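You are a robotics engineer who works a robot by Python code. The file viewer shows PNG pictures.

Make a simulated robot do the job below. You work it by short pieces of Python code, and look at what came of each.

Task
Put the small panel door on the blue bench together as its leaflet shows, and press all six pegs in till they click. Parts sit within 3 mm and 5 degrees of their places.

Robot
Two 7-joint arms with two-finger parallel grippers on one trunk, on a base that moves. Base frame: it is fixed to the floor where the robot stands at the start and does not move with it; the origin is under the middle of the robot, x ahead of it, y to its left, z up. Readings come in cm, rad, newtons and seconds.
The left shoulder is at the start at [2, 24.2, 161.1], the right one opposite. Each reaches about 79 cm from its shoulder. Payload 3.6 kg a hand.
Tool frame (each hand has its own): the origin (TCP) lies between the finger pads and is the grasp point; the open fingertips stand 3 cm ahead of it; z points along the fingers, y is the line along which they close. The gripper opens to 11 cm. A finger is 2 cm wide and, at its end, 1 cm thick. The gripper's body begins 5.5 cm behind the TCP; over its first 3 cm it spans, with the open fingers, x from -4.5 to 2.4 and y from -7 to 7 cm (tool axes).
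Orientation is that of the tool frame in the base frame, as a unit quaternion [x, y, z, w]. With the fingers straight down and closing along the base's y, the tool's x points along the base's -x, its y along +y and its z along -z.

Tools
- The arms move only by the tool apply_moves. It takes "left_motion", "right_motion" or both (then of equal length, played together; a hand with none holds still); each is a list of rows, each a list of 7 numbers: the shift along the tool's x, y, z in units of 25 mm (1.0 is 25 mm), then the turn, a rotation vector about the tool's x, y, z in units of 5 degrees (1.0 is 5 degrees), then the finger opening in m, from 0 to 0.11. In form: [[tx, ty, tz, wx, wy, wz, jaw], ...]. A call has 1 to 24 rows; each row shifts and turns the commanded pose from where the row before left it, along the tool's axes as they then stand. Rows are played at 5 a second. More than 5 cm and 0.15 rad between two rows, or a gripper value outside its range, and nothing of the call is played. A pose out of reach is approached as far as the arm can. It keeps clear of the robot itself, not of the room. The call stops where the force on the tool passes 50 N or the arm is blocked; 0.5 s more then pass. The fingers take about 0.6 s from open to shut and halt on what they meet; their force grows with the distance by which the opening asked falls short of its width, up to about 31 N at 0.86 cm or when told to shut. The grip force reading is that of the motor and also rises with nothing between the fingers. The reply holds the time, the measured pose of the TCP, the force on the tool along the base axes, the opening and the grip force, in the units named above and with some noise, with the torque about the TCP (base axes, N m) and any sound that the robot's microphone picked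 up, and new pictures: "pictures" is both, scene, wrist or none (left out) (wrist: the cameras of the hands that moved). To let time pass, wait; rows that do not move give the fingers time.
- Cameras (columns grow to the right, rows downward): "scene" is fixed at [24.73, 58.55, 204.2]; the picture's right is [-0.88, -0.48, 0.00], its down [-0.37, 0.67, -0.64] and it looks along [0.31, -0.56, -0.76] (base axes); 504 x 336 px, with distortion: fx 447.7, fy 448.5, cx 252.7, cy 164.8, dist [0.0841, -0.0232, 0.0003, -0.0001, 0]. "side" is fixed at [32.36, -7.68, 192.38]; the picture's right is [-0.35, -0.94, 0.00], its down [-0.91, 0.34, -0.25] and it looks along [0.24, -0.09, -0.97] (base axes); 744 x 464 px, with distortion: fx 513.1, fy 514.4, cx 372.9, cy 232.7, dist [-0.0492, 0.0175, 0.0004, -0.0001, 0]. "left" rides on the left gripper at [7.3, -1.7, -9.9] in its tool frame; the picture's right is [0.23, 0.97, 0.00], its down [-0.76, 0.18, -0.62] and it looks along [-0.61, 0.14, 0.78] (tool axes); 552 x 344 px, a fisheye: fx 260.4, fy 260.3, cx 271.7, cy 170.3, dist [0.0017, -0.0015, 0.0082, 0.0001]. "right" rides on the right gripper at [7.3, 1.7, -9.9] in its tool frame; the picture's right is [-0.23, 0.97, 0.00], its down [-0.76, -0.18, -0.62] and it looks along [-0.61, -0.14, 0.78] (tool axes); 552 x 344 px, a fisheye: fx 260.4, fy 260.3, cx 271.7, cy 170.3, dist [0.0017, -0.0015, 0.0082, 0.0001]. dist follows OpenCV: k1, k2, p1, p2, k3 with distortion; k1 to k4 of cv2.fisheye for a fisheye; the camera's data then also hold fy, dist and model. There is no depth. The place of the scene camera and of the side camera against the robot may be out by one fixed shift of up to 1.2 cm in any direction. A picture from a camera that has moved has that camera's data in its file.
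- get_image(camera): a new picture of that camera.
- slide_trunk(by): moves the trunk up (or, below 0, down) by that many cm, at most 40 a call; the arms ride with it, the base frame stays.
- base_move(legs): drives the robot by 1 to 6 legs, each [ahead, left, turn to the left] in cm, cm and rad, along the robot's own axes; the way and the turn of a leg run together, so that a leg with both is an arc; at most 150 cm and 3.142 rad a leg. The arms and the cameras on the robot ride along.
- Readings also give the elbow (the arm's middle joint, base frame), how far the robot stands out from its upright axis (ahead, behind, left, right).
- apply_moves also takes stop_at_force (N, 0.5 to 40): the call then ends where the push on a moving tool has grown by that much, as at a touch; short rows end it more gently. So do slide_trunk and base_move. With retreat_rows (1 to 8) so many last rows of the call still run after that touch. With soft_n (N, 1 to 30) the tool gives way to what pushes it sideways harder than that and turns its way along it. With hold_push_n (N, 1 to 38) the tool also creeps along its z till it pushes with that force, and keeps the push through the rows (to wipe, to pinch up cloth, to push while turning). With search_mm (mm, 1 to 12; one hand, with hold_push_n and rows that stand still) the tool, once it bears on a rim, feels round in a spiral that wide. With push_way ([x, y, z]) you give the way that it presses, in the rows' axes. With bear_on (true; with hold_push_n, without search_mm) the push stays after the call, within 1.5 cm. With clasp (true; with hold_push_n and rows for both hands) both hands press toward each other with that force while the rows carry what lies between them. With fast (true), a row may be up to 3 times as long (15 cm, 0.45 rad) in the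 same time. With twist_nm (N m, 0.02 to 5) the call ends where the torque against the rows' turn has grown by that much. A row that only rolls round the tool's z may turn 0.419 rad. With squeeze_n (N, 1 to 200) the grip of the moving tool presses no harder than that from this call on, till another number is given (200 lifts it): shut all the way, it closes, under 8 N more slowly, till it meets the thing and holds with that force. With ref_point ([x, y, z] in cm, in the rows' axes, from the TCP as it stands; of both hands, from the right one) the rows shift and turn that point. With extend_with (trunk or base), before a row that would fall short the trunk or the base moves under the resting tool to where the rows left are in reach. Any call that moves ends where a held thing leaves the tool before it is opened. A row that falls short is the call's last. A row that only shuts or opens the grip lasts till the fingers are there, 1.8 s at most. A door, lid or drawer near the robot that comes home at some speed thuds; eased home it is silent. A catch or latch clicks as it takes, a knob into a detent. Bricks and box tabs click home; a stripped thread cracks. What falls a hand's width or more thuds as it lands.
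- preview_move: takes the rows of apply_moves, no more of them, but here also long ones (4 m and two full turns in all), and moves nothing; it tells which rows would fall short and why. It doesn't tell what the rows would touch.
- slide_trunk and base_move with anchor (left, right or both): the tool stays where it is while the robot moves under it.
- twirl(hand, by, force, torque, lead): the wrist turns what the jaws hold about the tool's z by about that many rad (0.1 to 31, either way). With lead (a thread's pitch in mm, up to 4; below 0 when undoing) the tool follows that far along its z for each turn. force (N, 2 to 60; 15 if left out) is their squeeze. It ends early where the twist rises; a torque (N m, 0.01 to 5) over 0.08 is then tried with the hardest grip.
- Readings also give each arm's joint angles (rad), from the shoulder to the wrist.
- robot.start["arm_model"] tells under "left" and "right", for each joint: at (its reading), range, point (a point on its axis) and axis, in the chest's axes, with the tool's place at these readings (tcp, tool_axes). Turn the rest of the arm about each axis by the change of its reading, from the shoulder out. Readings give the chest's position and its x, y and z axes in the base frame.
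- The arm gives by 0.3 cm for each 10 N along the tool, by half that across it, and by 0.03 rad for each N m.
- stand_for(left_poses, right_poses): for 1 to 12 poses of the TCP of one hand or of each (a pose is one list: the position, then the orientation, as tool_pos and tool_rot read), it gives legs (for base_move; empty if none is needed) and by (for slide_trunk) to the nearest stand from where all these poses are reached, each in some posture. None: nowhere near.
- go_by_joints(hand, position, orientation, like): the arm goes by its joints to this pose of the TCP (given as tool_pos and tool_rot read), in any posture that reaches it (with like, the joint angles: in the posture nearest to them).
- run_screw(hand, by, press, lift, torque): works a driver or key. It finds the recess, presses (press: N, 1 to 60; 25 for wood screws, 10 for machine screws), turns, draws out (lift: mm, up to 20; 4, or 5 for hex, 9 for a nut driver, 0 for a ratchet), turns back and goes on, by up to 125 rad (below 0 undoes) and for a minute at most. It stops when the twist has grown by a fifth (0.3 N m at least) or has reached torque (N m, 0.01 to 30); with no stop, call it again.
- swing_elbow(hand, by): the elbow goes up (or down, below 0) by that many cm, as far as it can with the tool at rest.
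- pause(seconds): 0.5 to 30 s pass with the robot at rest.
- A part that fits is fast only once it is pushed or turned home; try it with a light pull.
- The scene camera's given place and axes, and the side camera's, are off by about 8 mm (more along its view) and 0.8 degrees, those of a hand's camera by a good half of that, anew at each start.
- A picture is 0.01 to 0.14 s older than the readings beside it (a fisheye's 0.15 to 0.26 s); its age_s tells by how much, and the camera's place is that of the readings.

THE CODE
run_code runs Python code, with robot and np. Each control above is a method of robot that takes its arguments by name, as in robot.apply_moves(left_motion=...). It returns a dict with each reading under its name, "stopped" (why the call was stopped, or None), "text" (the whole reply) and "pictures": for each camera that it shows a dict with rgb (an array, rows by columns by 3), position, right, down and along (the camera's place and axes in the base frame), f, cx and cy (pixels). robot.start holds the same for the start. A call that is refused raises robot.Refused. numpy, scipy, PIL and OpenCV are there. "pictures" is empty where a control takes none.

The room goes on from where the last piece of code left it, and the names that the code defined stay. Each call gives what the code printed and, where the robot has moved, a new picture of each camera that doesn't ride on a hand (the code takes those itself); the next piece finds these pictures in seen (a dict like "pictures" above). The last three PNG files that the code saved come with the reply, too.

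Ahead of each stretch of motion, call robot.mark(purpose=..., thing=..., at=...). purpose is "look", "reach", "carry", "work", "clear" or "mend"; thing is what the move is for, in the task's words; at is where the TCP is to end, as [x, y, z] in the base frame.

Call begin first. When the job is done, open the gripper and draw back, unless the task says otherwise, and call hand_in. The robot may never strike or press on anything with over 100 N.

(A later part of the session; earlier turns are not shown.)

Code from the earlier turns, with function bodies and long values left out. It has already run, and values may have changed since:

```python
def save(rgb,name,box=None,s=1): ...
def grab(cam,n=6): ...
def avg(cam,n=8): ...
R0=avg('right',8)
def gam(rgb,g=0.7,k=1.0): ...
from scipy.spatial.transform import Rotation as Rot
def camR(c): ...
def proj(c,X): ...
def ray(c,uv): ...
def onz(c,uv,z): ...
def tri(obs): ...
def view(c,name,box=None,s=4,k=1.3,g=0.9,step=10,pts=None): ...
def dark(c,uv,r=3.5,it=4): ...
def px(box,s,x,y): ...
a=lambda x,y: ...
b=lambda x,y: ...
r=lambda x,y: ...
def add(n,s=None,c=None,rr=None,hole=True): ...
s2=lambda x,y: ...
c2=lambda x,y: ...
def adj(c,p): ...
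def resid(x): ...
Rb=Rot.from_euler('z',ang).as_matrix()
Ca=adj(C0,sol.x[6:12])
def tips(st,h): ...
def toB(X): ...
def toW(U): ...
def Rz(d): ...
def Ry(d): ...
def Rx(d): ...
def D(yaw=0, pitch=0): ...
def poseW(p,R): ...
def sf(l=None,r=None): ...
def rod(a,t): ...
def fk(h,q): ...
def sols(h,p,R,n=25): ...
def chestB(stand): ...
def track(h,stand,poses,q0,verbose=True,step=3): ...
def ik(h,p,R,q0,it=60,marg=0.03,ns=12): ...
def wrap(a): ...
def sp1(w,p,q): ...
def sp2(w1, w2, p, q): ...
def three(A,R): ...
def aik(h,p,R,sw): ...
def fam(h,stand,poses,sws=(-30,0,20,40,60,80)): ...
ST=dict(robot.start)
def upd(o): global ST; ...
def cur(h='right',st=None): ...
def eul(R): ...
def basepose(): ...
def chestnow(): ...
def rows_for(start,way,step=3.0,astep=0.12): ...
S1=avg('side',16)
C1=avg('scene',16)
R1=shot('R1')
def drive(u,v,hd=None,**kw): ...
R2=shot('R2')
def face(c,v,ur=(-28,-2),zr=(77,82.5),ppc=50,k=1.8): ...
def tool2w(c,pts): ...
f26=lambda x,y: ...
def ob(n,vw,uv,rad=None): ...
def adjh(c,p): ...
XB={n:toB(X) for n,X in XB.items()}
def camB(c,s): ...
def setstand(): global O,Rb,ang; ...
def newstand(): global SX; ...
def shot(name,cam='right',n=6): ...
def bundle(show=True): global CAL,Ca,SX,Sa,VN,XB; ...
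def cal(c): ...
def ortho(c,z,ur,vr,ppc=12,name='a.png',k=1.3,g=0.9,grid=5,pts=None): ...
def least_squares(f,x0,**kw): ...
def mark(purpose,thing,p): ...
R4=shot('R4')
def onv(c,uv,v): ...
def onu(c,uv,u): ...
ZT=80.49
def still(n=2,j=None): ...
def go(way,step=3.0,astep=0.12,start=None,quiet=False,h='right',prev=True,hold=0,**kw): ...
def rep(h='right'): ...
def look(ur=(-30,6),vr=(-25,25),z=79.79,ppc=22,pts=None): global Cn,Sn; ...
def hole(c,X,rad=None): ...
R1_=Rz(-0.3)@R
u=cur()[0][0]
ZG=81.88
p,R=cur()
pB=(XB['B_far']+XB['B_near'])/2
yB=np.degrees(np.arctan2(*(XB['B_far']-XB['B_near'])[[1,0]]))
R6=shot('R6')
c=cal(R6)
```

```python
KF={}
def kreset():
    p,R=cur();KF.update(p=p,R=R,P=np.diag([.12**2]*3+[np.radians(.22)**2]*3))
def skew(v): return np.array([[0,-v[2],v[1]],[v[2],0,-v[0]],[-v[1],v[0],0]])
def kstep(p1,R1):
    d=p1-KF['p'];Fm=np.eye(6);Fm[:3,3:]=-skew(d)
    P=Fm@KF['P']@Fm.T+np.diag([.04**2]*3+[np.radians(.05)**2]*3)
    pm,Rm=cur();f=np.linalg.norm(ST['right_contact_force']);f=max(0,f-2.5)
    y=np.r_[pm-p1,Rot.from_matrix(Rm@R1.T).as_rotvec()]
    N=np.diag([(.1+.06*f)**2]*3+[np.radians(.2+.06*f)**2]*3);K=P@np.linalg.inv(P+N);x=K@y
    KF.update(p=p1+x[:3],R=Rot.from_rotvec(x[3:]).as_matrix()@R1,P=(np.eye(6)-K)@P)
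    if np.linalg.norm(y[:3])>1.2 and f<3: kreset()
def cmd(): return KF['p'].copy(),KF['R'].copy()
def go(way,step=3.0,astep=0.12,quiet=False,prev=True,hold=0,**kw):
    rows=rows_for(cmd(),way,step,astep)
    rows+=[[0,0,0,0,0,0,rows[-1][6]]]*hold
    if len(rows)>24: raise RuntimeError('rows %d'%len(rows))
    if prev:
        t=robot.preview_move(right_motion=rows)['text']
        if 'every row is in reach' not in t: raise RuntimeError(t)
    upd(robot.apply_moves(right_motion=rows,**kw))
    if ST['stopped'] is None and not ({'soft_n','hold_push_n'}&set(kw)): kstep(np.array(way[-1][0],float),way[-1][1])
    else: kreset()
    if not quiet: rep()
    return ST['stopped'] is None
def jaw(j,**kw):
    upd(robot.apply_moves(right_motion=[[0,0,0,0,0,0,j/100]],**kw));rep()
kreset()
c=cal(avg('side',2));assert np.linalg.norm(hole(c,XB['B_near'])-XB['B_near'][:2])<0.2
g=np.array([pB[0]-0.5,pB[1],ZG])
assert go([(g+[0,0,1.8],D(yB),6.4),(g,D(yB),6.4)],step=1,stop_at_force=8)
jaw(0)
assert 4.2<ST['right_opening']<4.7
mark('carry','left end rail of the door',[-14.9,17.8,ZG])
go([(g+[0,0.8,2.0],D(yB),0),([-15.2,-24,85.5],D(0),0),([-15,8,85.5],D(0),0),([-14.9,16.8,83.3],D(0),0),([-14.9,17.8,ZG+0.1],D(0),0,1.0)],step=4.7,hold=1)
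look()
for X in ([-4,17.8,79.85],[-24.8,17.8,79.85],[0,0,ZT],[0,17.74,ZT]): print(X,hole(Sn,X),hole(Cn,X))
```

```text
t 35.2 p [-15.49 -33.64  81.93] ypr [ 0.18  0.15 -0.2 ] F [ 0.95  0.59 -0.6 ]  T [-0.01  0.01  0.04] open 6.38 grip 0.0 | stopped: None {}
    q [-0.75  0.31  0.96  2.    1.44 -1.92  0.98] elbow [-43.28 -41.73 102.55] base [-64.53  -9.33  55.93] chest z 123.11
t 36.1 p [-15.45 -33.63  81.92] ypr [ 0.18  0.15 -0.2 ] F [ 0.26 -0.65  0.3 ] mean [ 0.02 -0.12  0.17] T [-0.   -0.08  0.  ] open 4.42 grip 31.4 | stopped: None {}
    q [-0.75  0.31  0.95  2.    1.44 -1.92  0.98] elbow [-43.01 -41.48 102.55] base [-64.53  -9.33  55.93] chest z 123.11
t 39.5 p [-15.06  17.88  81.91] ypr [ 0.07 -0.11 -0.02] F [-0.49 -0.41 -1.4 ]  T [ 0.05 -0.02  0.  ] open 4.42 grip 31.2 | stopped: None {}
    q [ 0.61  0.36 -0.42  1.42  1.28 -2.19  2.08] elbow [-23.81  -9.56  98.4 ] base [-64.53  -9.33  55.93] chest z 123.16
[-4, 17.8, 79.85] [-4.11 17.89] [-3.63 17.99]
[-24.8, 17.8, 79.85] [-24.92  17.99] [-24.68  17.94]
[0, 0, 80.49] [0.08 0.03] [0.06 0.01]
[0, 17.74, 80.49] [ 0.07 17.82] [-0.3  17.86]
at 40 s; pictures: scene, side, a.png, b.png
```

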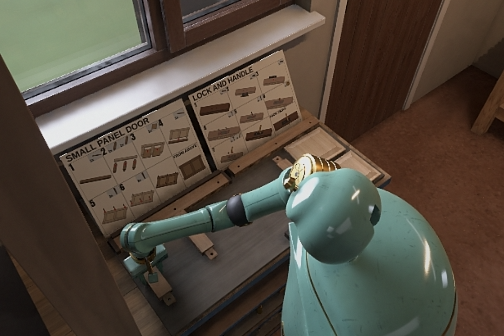

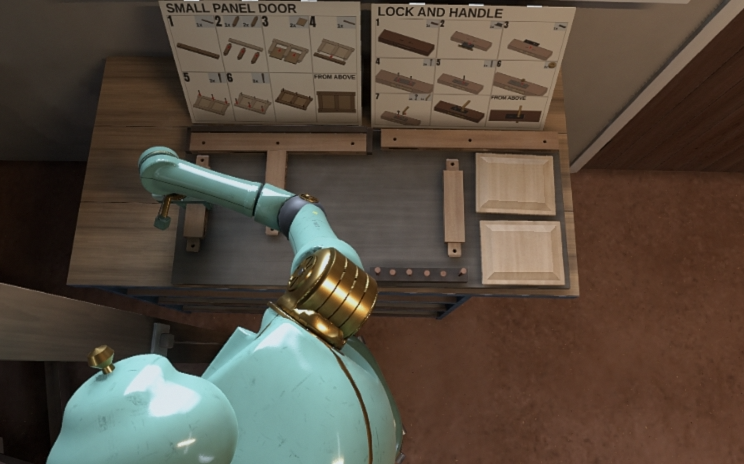

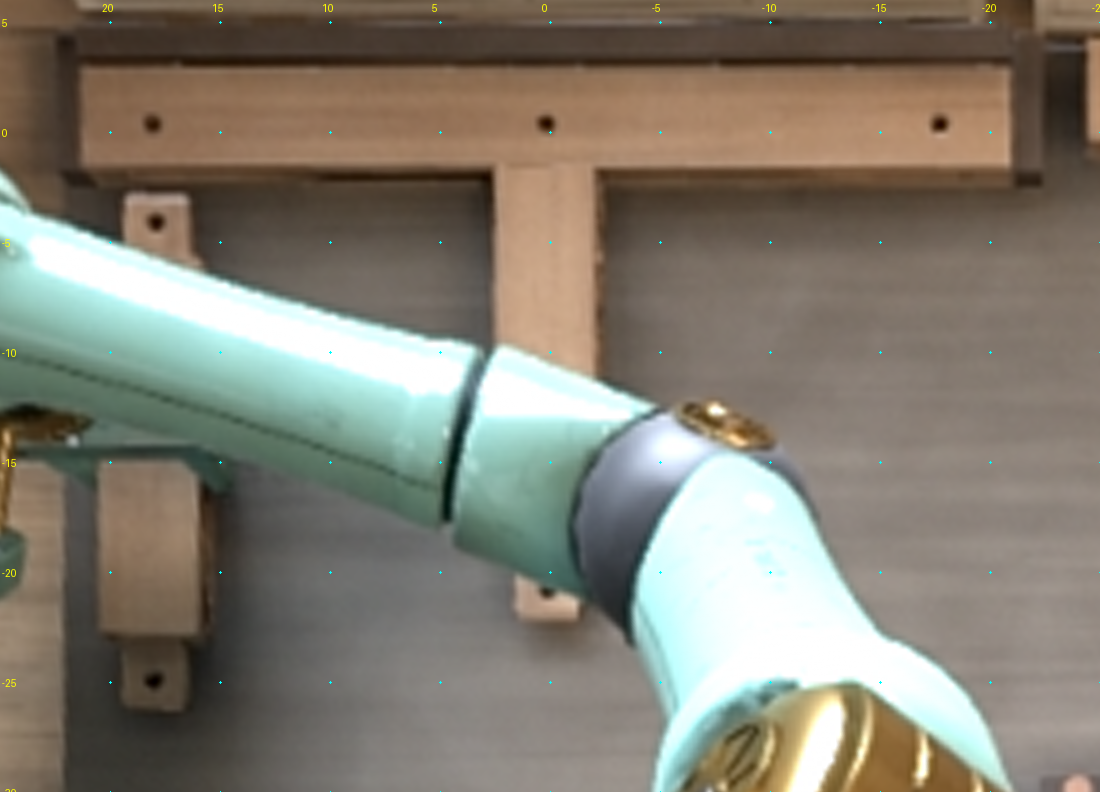

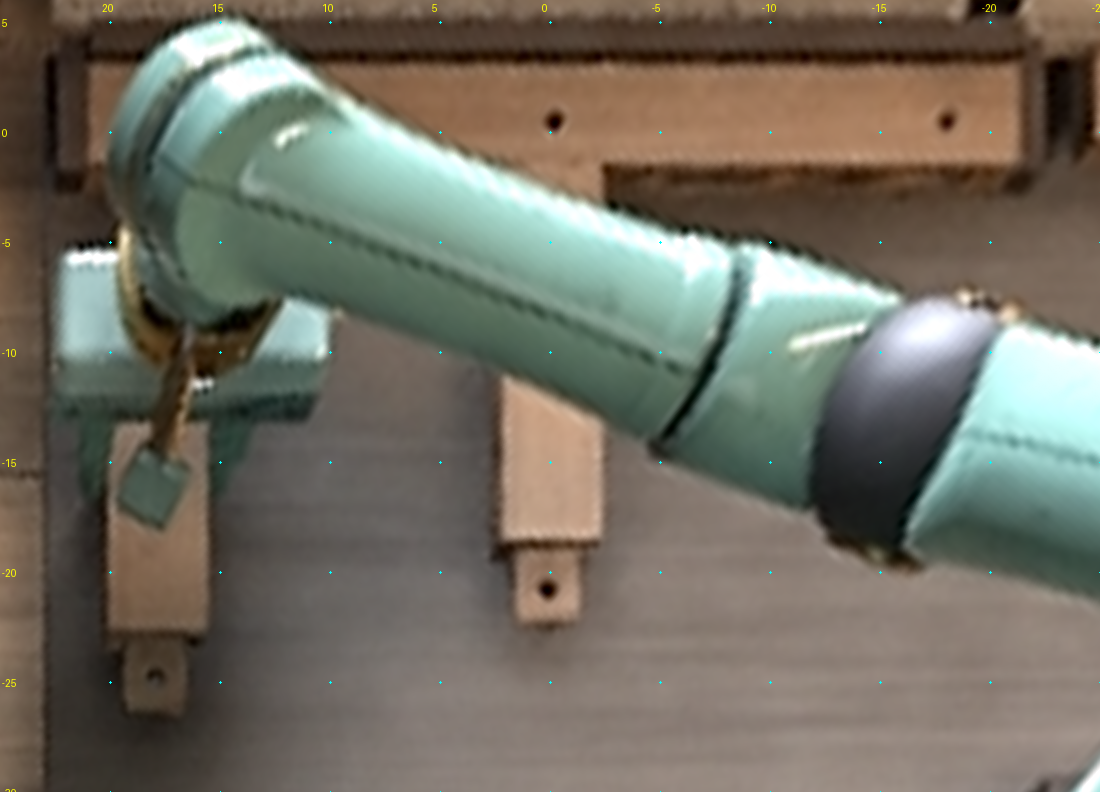

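```python
p,R=cmd();R1_=Rz(0.2)@R
mark('work','left end rail into the stile',p+[4.2,-0.1,0])
go([(p+[0.5,-0.1,-0.04],R1_,0),(p+[4.5,-0.1,-0.04],R1_,0)],step=0.5,stop_at_force=15)
look()
for X in ([-20.7,17.8,79.82],[0,0,ZT],[0,17.74,ZT]): print(X,hole(Sn,X),hole(Cn,X))
```

```text
t 41.9 p [-10.89  17.86  81.96] ypr [ 0.07 -0.52 -0.33] F [-10.16  -5.59  -1.5 ]  T [-0.14  0.16 -0.28] open 4.42 grip 30.8 | stopped: None {}
    q [ 0.69  0.39 -0.4   1.26  1.26 -2.11  1.93] elbow [-22.15  -8.35  99.7 ] base [-64.54  -9.35  55.93] chest z 123.13
[-20.7, 17.8, 79.82] [-20.72  17.92] [-20.74  17.85]
[0, 0, 80.49] [0.08 0.03] [ 1.53 -0.07]
[0, 17.74, 80.49] [ 0.11 17.84] [ 0.67 18.41]
at 42 s; pictures: scene, side, a.png, b.png
```

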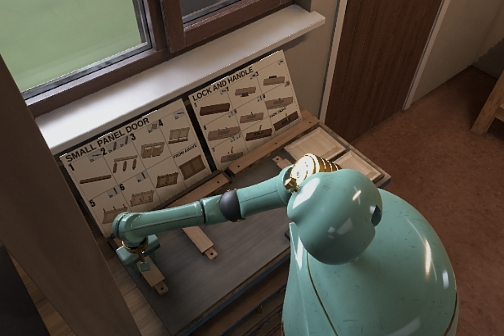

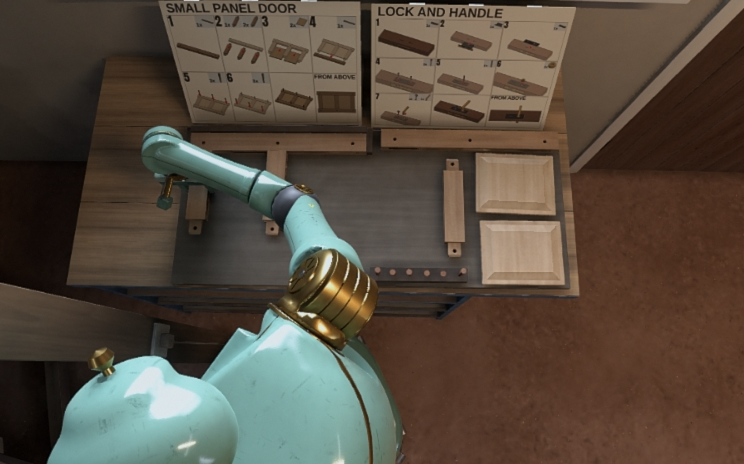

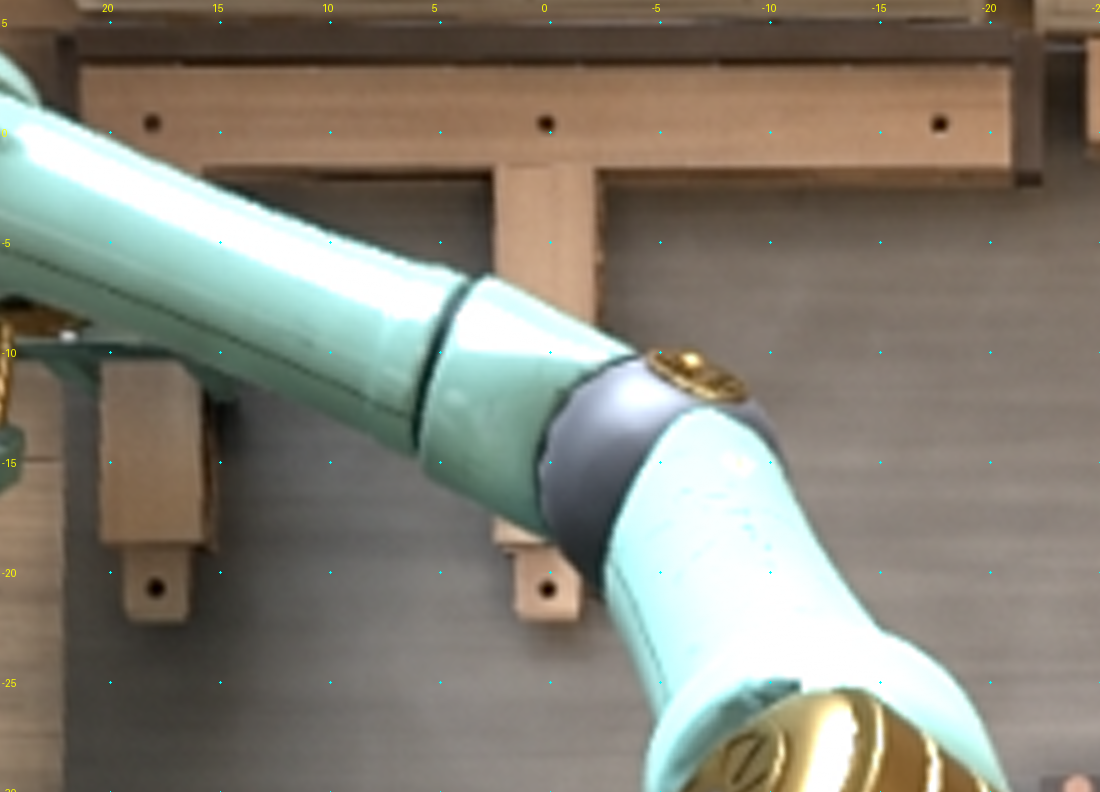

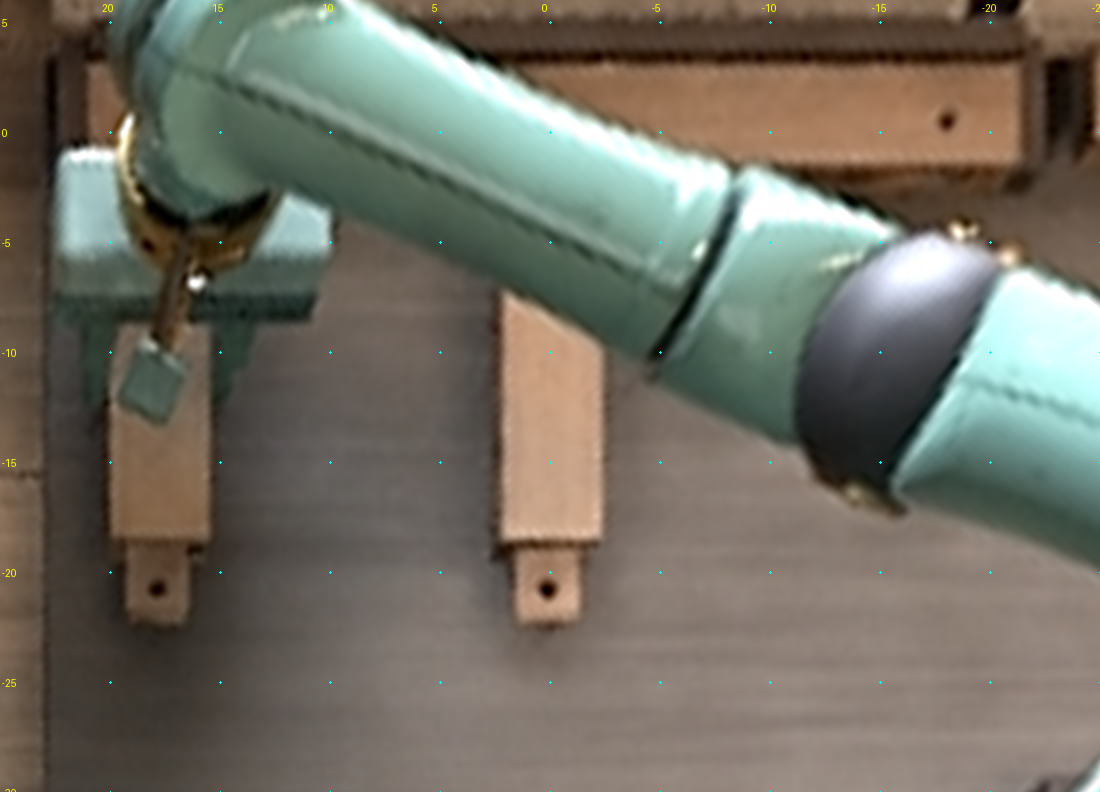

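```python
p,R=cmd()
pC=(XB['C_far']+XB['C_near'])/2;yC=np.degrees(np.arctan2(*(XB['C_far']-XB['C_near'])[[1,0]]))
mark('clear','left end rail of the door',p)
jaw(6.4)
mark('reach','right end rail of the door',[pC[0],pC[1],ZG])
go([(p+[-0.5,0,3.4],R,6.4),([-11.8,14,86.3],D(0),6.4),([pC[0],pC[1]+3,86],D(yC),6.4),([pC[0],pC[1],84.6],D(yC),6.4)],step=4.6,hold=1)
look((-30,6),(-50,25),ppc=16)
for X in ([-20.7,17.8,79.82],[0,17.8,ZT],XB['C_near'],XB['C_far']): print(X,hole(Sn,X),hole(Cn,X))
R7=shot('R7');c=cal(R7)
view(c,'c.png',None,2.6,k=1.2,g=0.8,step=20,pts=proj(c,list(XB.values())))
```

```text
t 43.9 p [-11.04  17.84  81.95] ypr [ 0.18 -0.11 -0.02] F [-0.51 -1.17  0.8 ] mean [-0.09  0.13 -0.02] T [-0.01 -0.01  0.03] open 6.34 grip 0.1 | stopped: None {}
    q [ 0.68  0.39 -0.4   1.28  1.26 -2.11  1.94] elbow [-22.22  -9.04  99.67] base [-64.53  -9.33  55.93] chest z 123.22
t 47.5 p [-15.18 -41.25  84.88] ypr [ 0.18 -0.13  0.09] F [-0.23 -0.52 -0.1 ]  T [ 0.01 -0.02  0.02] open 6.34 grip 0.1 | stopped: None {}
    q [-0.77  0.29  1.19  1.88  1.58 -2.02  0.78] elbow [-43.87 -42.24 103.38] base [-64.53  -9.33  55.93] chest z 123.24
[-20.7, 17.8, 79.82] [-20.8   17.86] [-20.78  17.87]
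[0, 17.8, 80.49] [ 0.11 17.84] [ 0.08 17.78]
[-25.35 -41.19  79.79] [-25.38 -41.21] [-26.27 -40.64]
[ -4.58 -41.26  79.8 ] [ -4.22 -41.29] [ -4.55 -41.26]
at 48 s; pictures: scene, side, a.png, b.png, c.png
```

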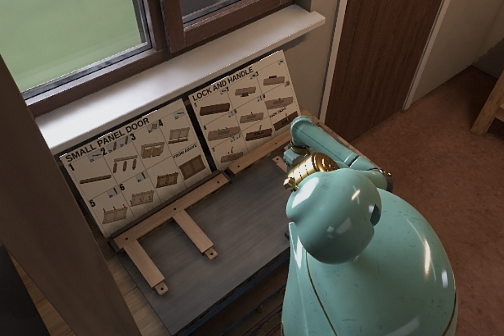

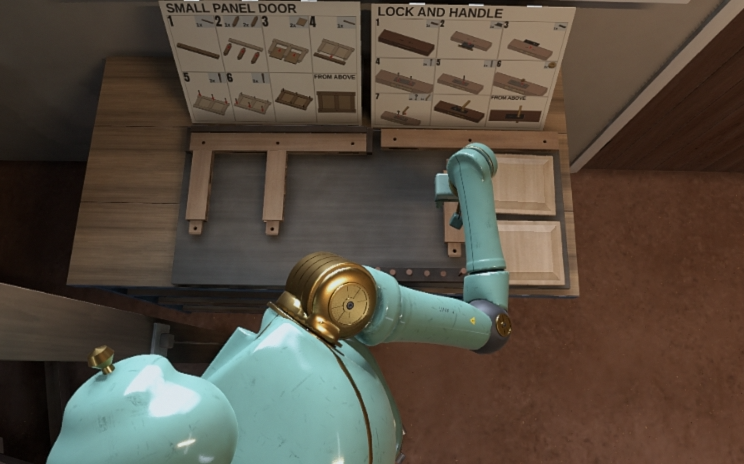

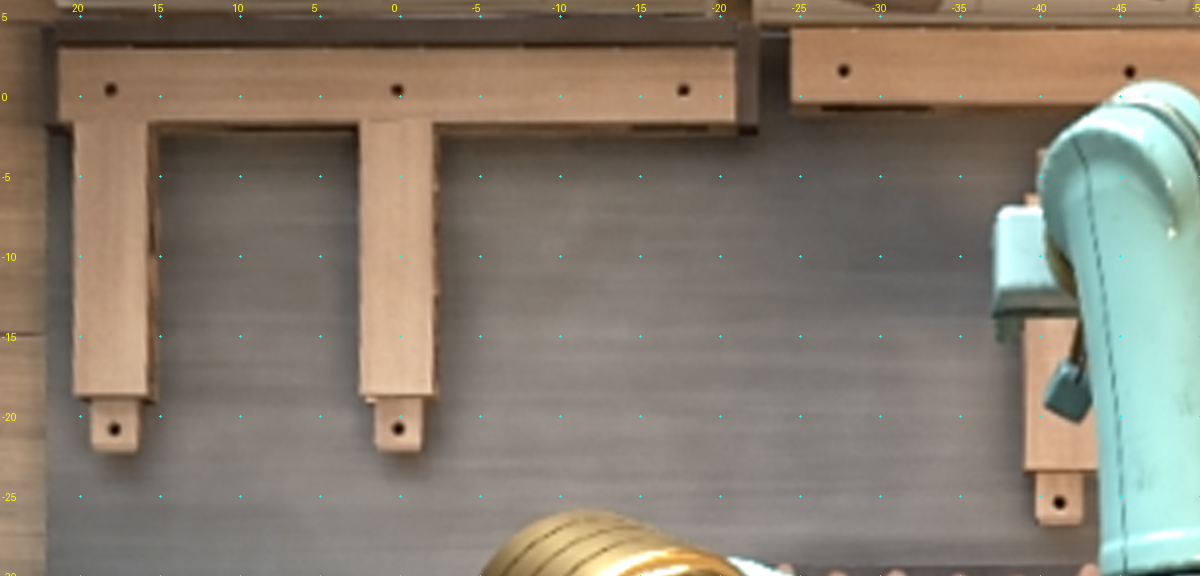

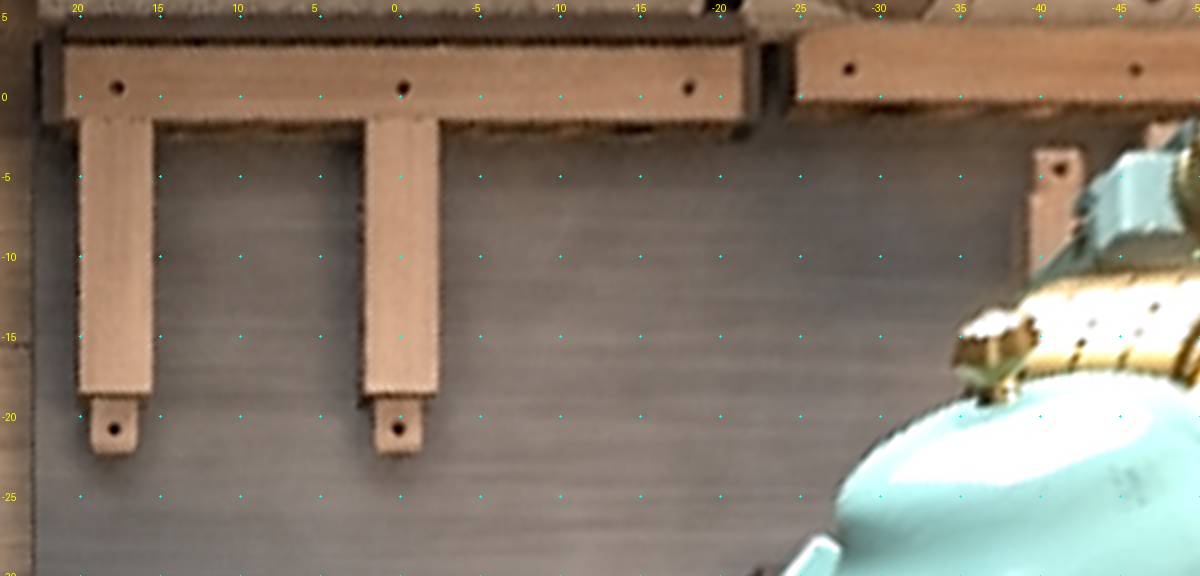

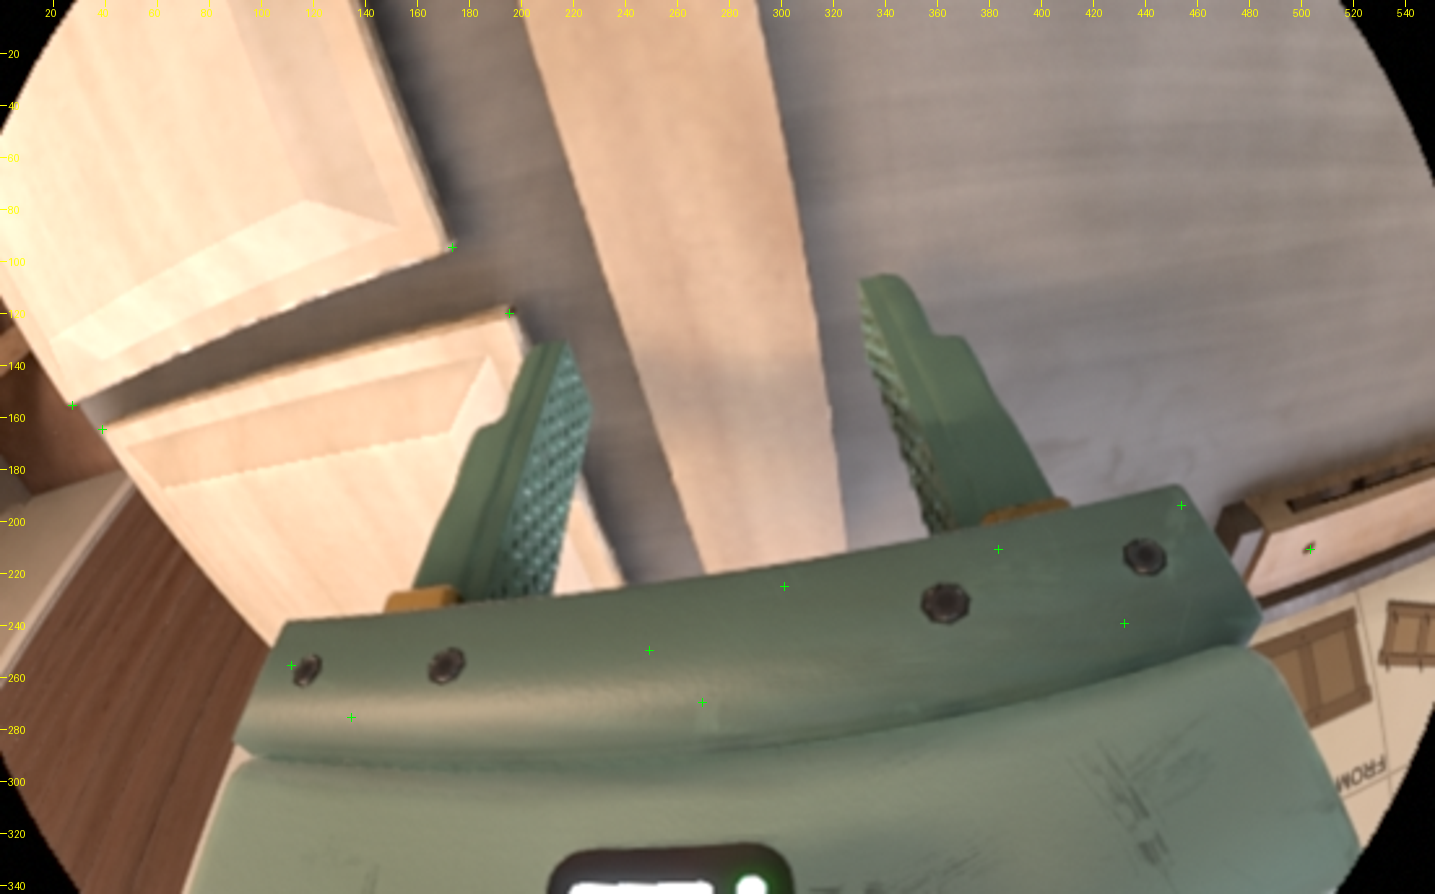

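```python
g=np.array([pC[0],pC[1],ZG])
assert go([(g,D(yC),6.4)],step=1,stop_at_force=8)
jaw(0)
assert 4.2<ST['right_opening']<4.7
zg=cmd()[0][2]
mark('carry','right end rail of the door',[-14.4,-17.75,zg])
go([(g+[0,1.0,2.6],D(8),0),([-14.8,-30,85.3],D(92),0),([-14.8,-19,84],D(172),0),([-14.5,-17.75,zg+0.8],D(180),0),([-14.4,-17.75,zg+0.08],D(180),0)],step=4.7,astep=0.148,hold=1)
look()
for X in ([-4,-17.75,79.85],[-24.8,-17.75,79.85],[0,0,ZT],[0,-17.74,ZT]): print(X,hole(Sn,X),hole(Cn,X))
print(cmd()[0],eul(cmd()[1]),zg)
```

```text
t 49.0 p [-14.94 -41.14  81.91] ypr [ 0.18 -0.11 -0.02] F [ 0.16 -0.69 -0.3 ]  T [ 0.01 -0.04 -0.05] open 6.34 grip 0.1 | stopped: None {}
    q [-0.7   0.26  1.16  1.82  1.47 -1.97  0.71] elbow [-43.81 -40.92 101.63] base [-64.53  -9.33  55.93] chest z 123.21
t 50.0 p [-14.94 -41.13  81.89] ypr [ 0.07 -0.11 -0.02] F [0.   0.54 0.9 ] mean [-0.19  0.08  0.45] T [ 0.02 -0.    0.  ] open 4.48 grip 30.9 | stopped: None {}
    q [-0.7   0.26  1.15  1.82  1.47 -1.97  0.71] elbow [-43.81 -40.92 101.63] base [-64.53  -9.33  55.93] chest z 123.21
t 54.9 p [-14.43 -17.64  82.11] ypr [179.93  -0.02   0.11] F [ 0.93  0.36 -1.3 ]  T [-0.01 -0.02 -0.02] open 4.48 grip 30.7 | stopped: None {}
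    q [-0.51  0.53  0.53  2.11  1.41 -2.07 -1.58] elbow [-34.54 -38.24 100.24] base [-64.52  -9.34  55.93] chest z 123.22
[-4, -17.75, 79.85] [ -5.35 -17.52] [ -3.86 -17.65]
[-24.8, -17.75, 79.85] [-24.64 -17.61] [-24.58 -17.69]
[0, 0, 80.49] [0.08 0.03] [0.07 0.01]
[0, -17.74, 80.49] [  0.08 -17.71] [  0.1  -17.74]
[-14.41 -17.71  82.02] [179.99  -0.01   0.01] 81.89300868739814
at 55 s; pictures: scene, side, a.png, b.png
```

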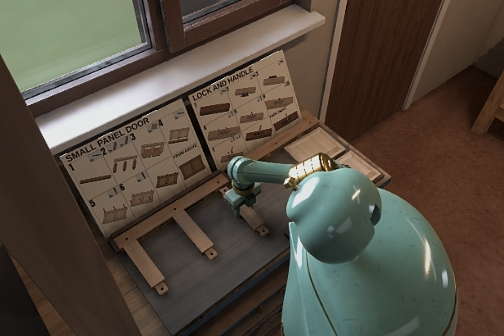

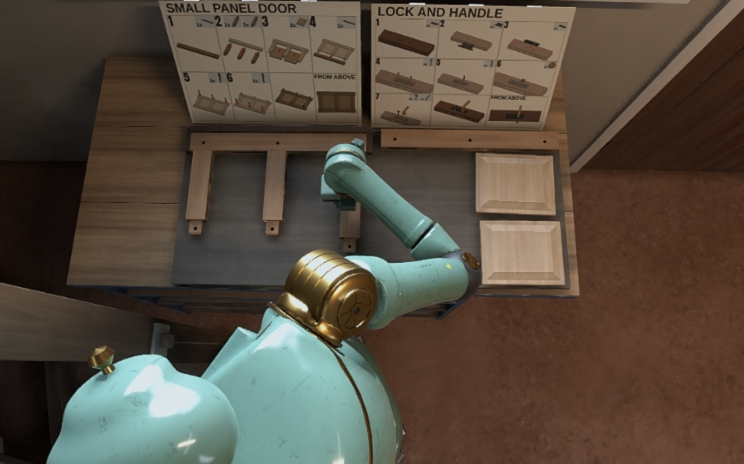

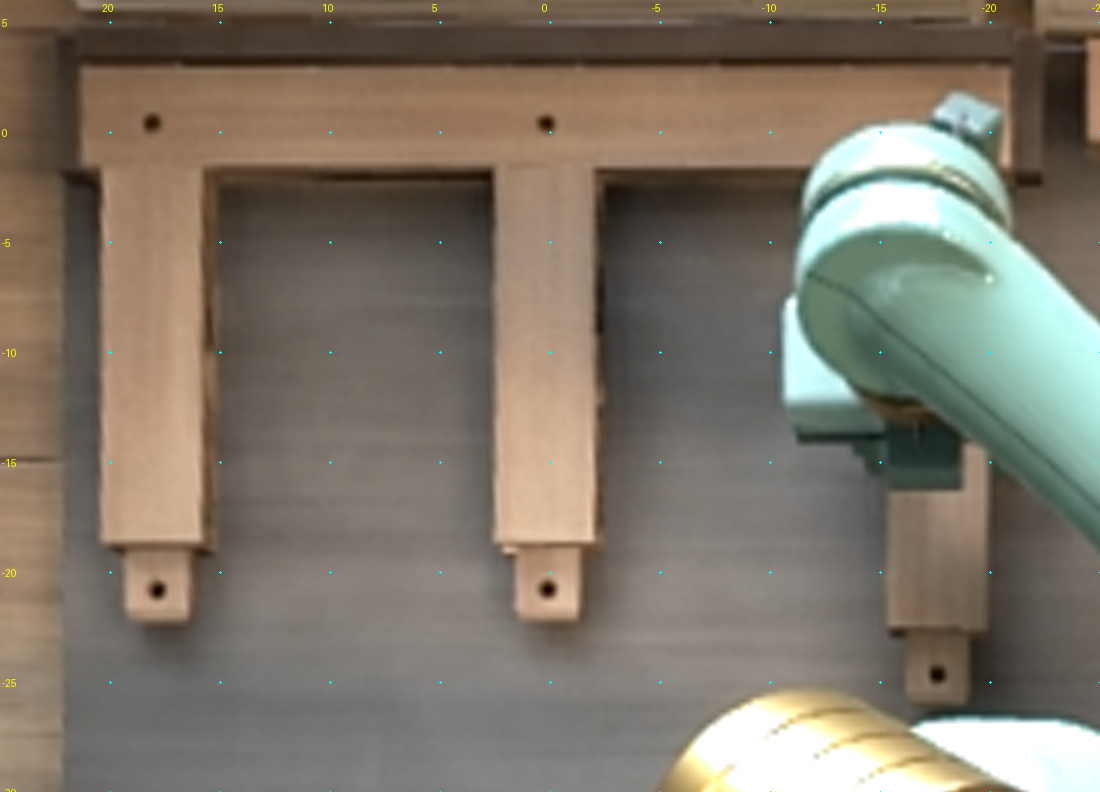

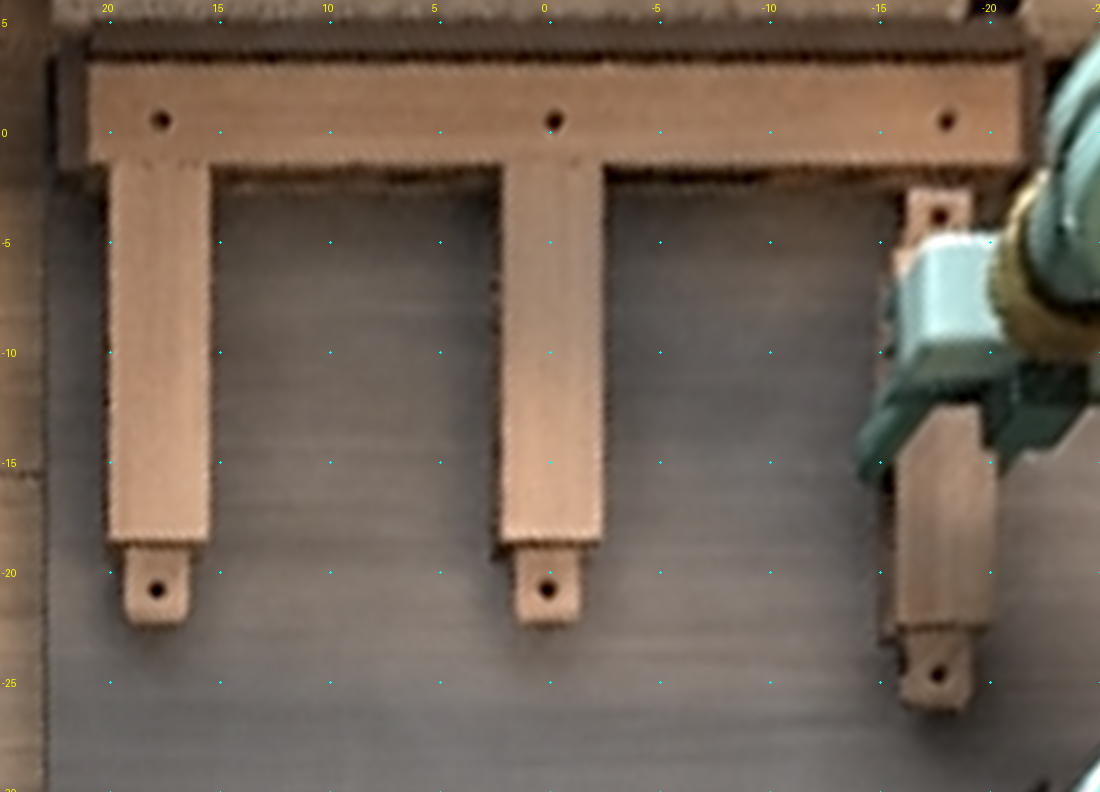

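```python
R8=shot('R8')
p,R=cmd()
mark('work','right end rail into the stile',p+[4,0,0])
go([(p+[0.4,-0.05,-0.14],R,0),(p+[4.3,-0.05,-0.14],R,0)],step=0.5,stop_at_force=15)
look()
for X in ([-20.7,-17.7,79.82],[0,0,ZT],[0,-17.74,ZT]): print(X,hole(Sn,X),hole(Cn,X))
view(R8,'a.png',None,2.6,k=1.2,g=0.8,step=20)
c1=cal(R1);q=lambda x,y:px((380,10),7,x,y)
s1=cal(S1);C1c=cal(C1)
view(s1,'b.png',(470,140,590,305),7,k=1.2)
for n,o in {'bench corner':[(c1,q(133,735)),(cal(R0),r(25,52)),(Ca,b(1200,502))],'mat top':[(c1,q(263,795)),(Ca,b(1152,487)),(cal(R0),r(73,107))],'mat bottom':[(c1,q(231,765)),(cal(R0),r(80,90))],
  'field':[(c1,q(585,826)),(cal(R2),f26(582,386)),(cal(R0),r(160,209))],'bevel foot':[(c1,q(458,803)),(cal(R2),f26(527,383))],'field d':[(c1,q(1071,368)),(cal(R2),f26(807,138))],'field P1':[(cal(R7),f26(450,432)),(cal(R6),f26(252,463)),(cal(R4),f26(141,469))]}.items(): print(n,*tri(o))
```

```text
t 57.0 p [-10.47 -17.73  81.84] ypr [-179.82    0.11    0.02] F [-11.79  -1.72   1.5 ]  T [-0.    0.01 -0.04] open 4.48 grip 31.4 | stopped: None {}
    q [-0.42  0.59  0.54  1.97  1.44 -2.07 -1.65] elbow [-31.65 -37.05 100.09] base [-64.55  -9.34  55.93] chest z 123.14
[-20.7, -17.7, 79.82] [-20.76 -17.71] [-20.75 -17.75]
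[0, 0, 80.49] [0.08 0.03] [0.1  0.04]
[0, -17.74, 80.49] [ -0.78 -17.65] [  0.08 -17.74]
bench corner [-35.4  -68.52  78.13] [array([0.3, 5. ]), array([ 2.5, -1.9]), array([0.2, 0. ])]
mat top [-33.18 -67.11  78.28] [array([0.3, 1.2]), array([-0.3,  0.1]), array([-0.1, -0.9])]
mat bottom [-33.45 -67.17  77.32] [array([0. , 0.6]), array([ 0.3, -0.3])]
field [-30.03 -62.82  80.48] [array([-0.2, -0. ]), array([-0.4,  0.5]), array([0.4, 0. ])]
bevel foot [-31.77 -64.48  79.87] [array([0. , 0.2]), array([-0. , -0.2])]
field d [-30.19 -49.89  80.69] [array([ 0., -0.]), array([0., 0.])]
field P1 [-13.65 -49.15  80.3 ] [array([-0.7, -1.9]), array([ 0.7, -4.7]), array([-0.1,  5. ])]
at 57 s; pictures: scene, side, a.png, b.png
```

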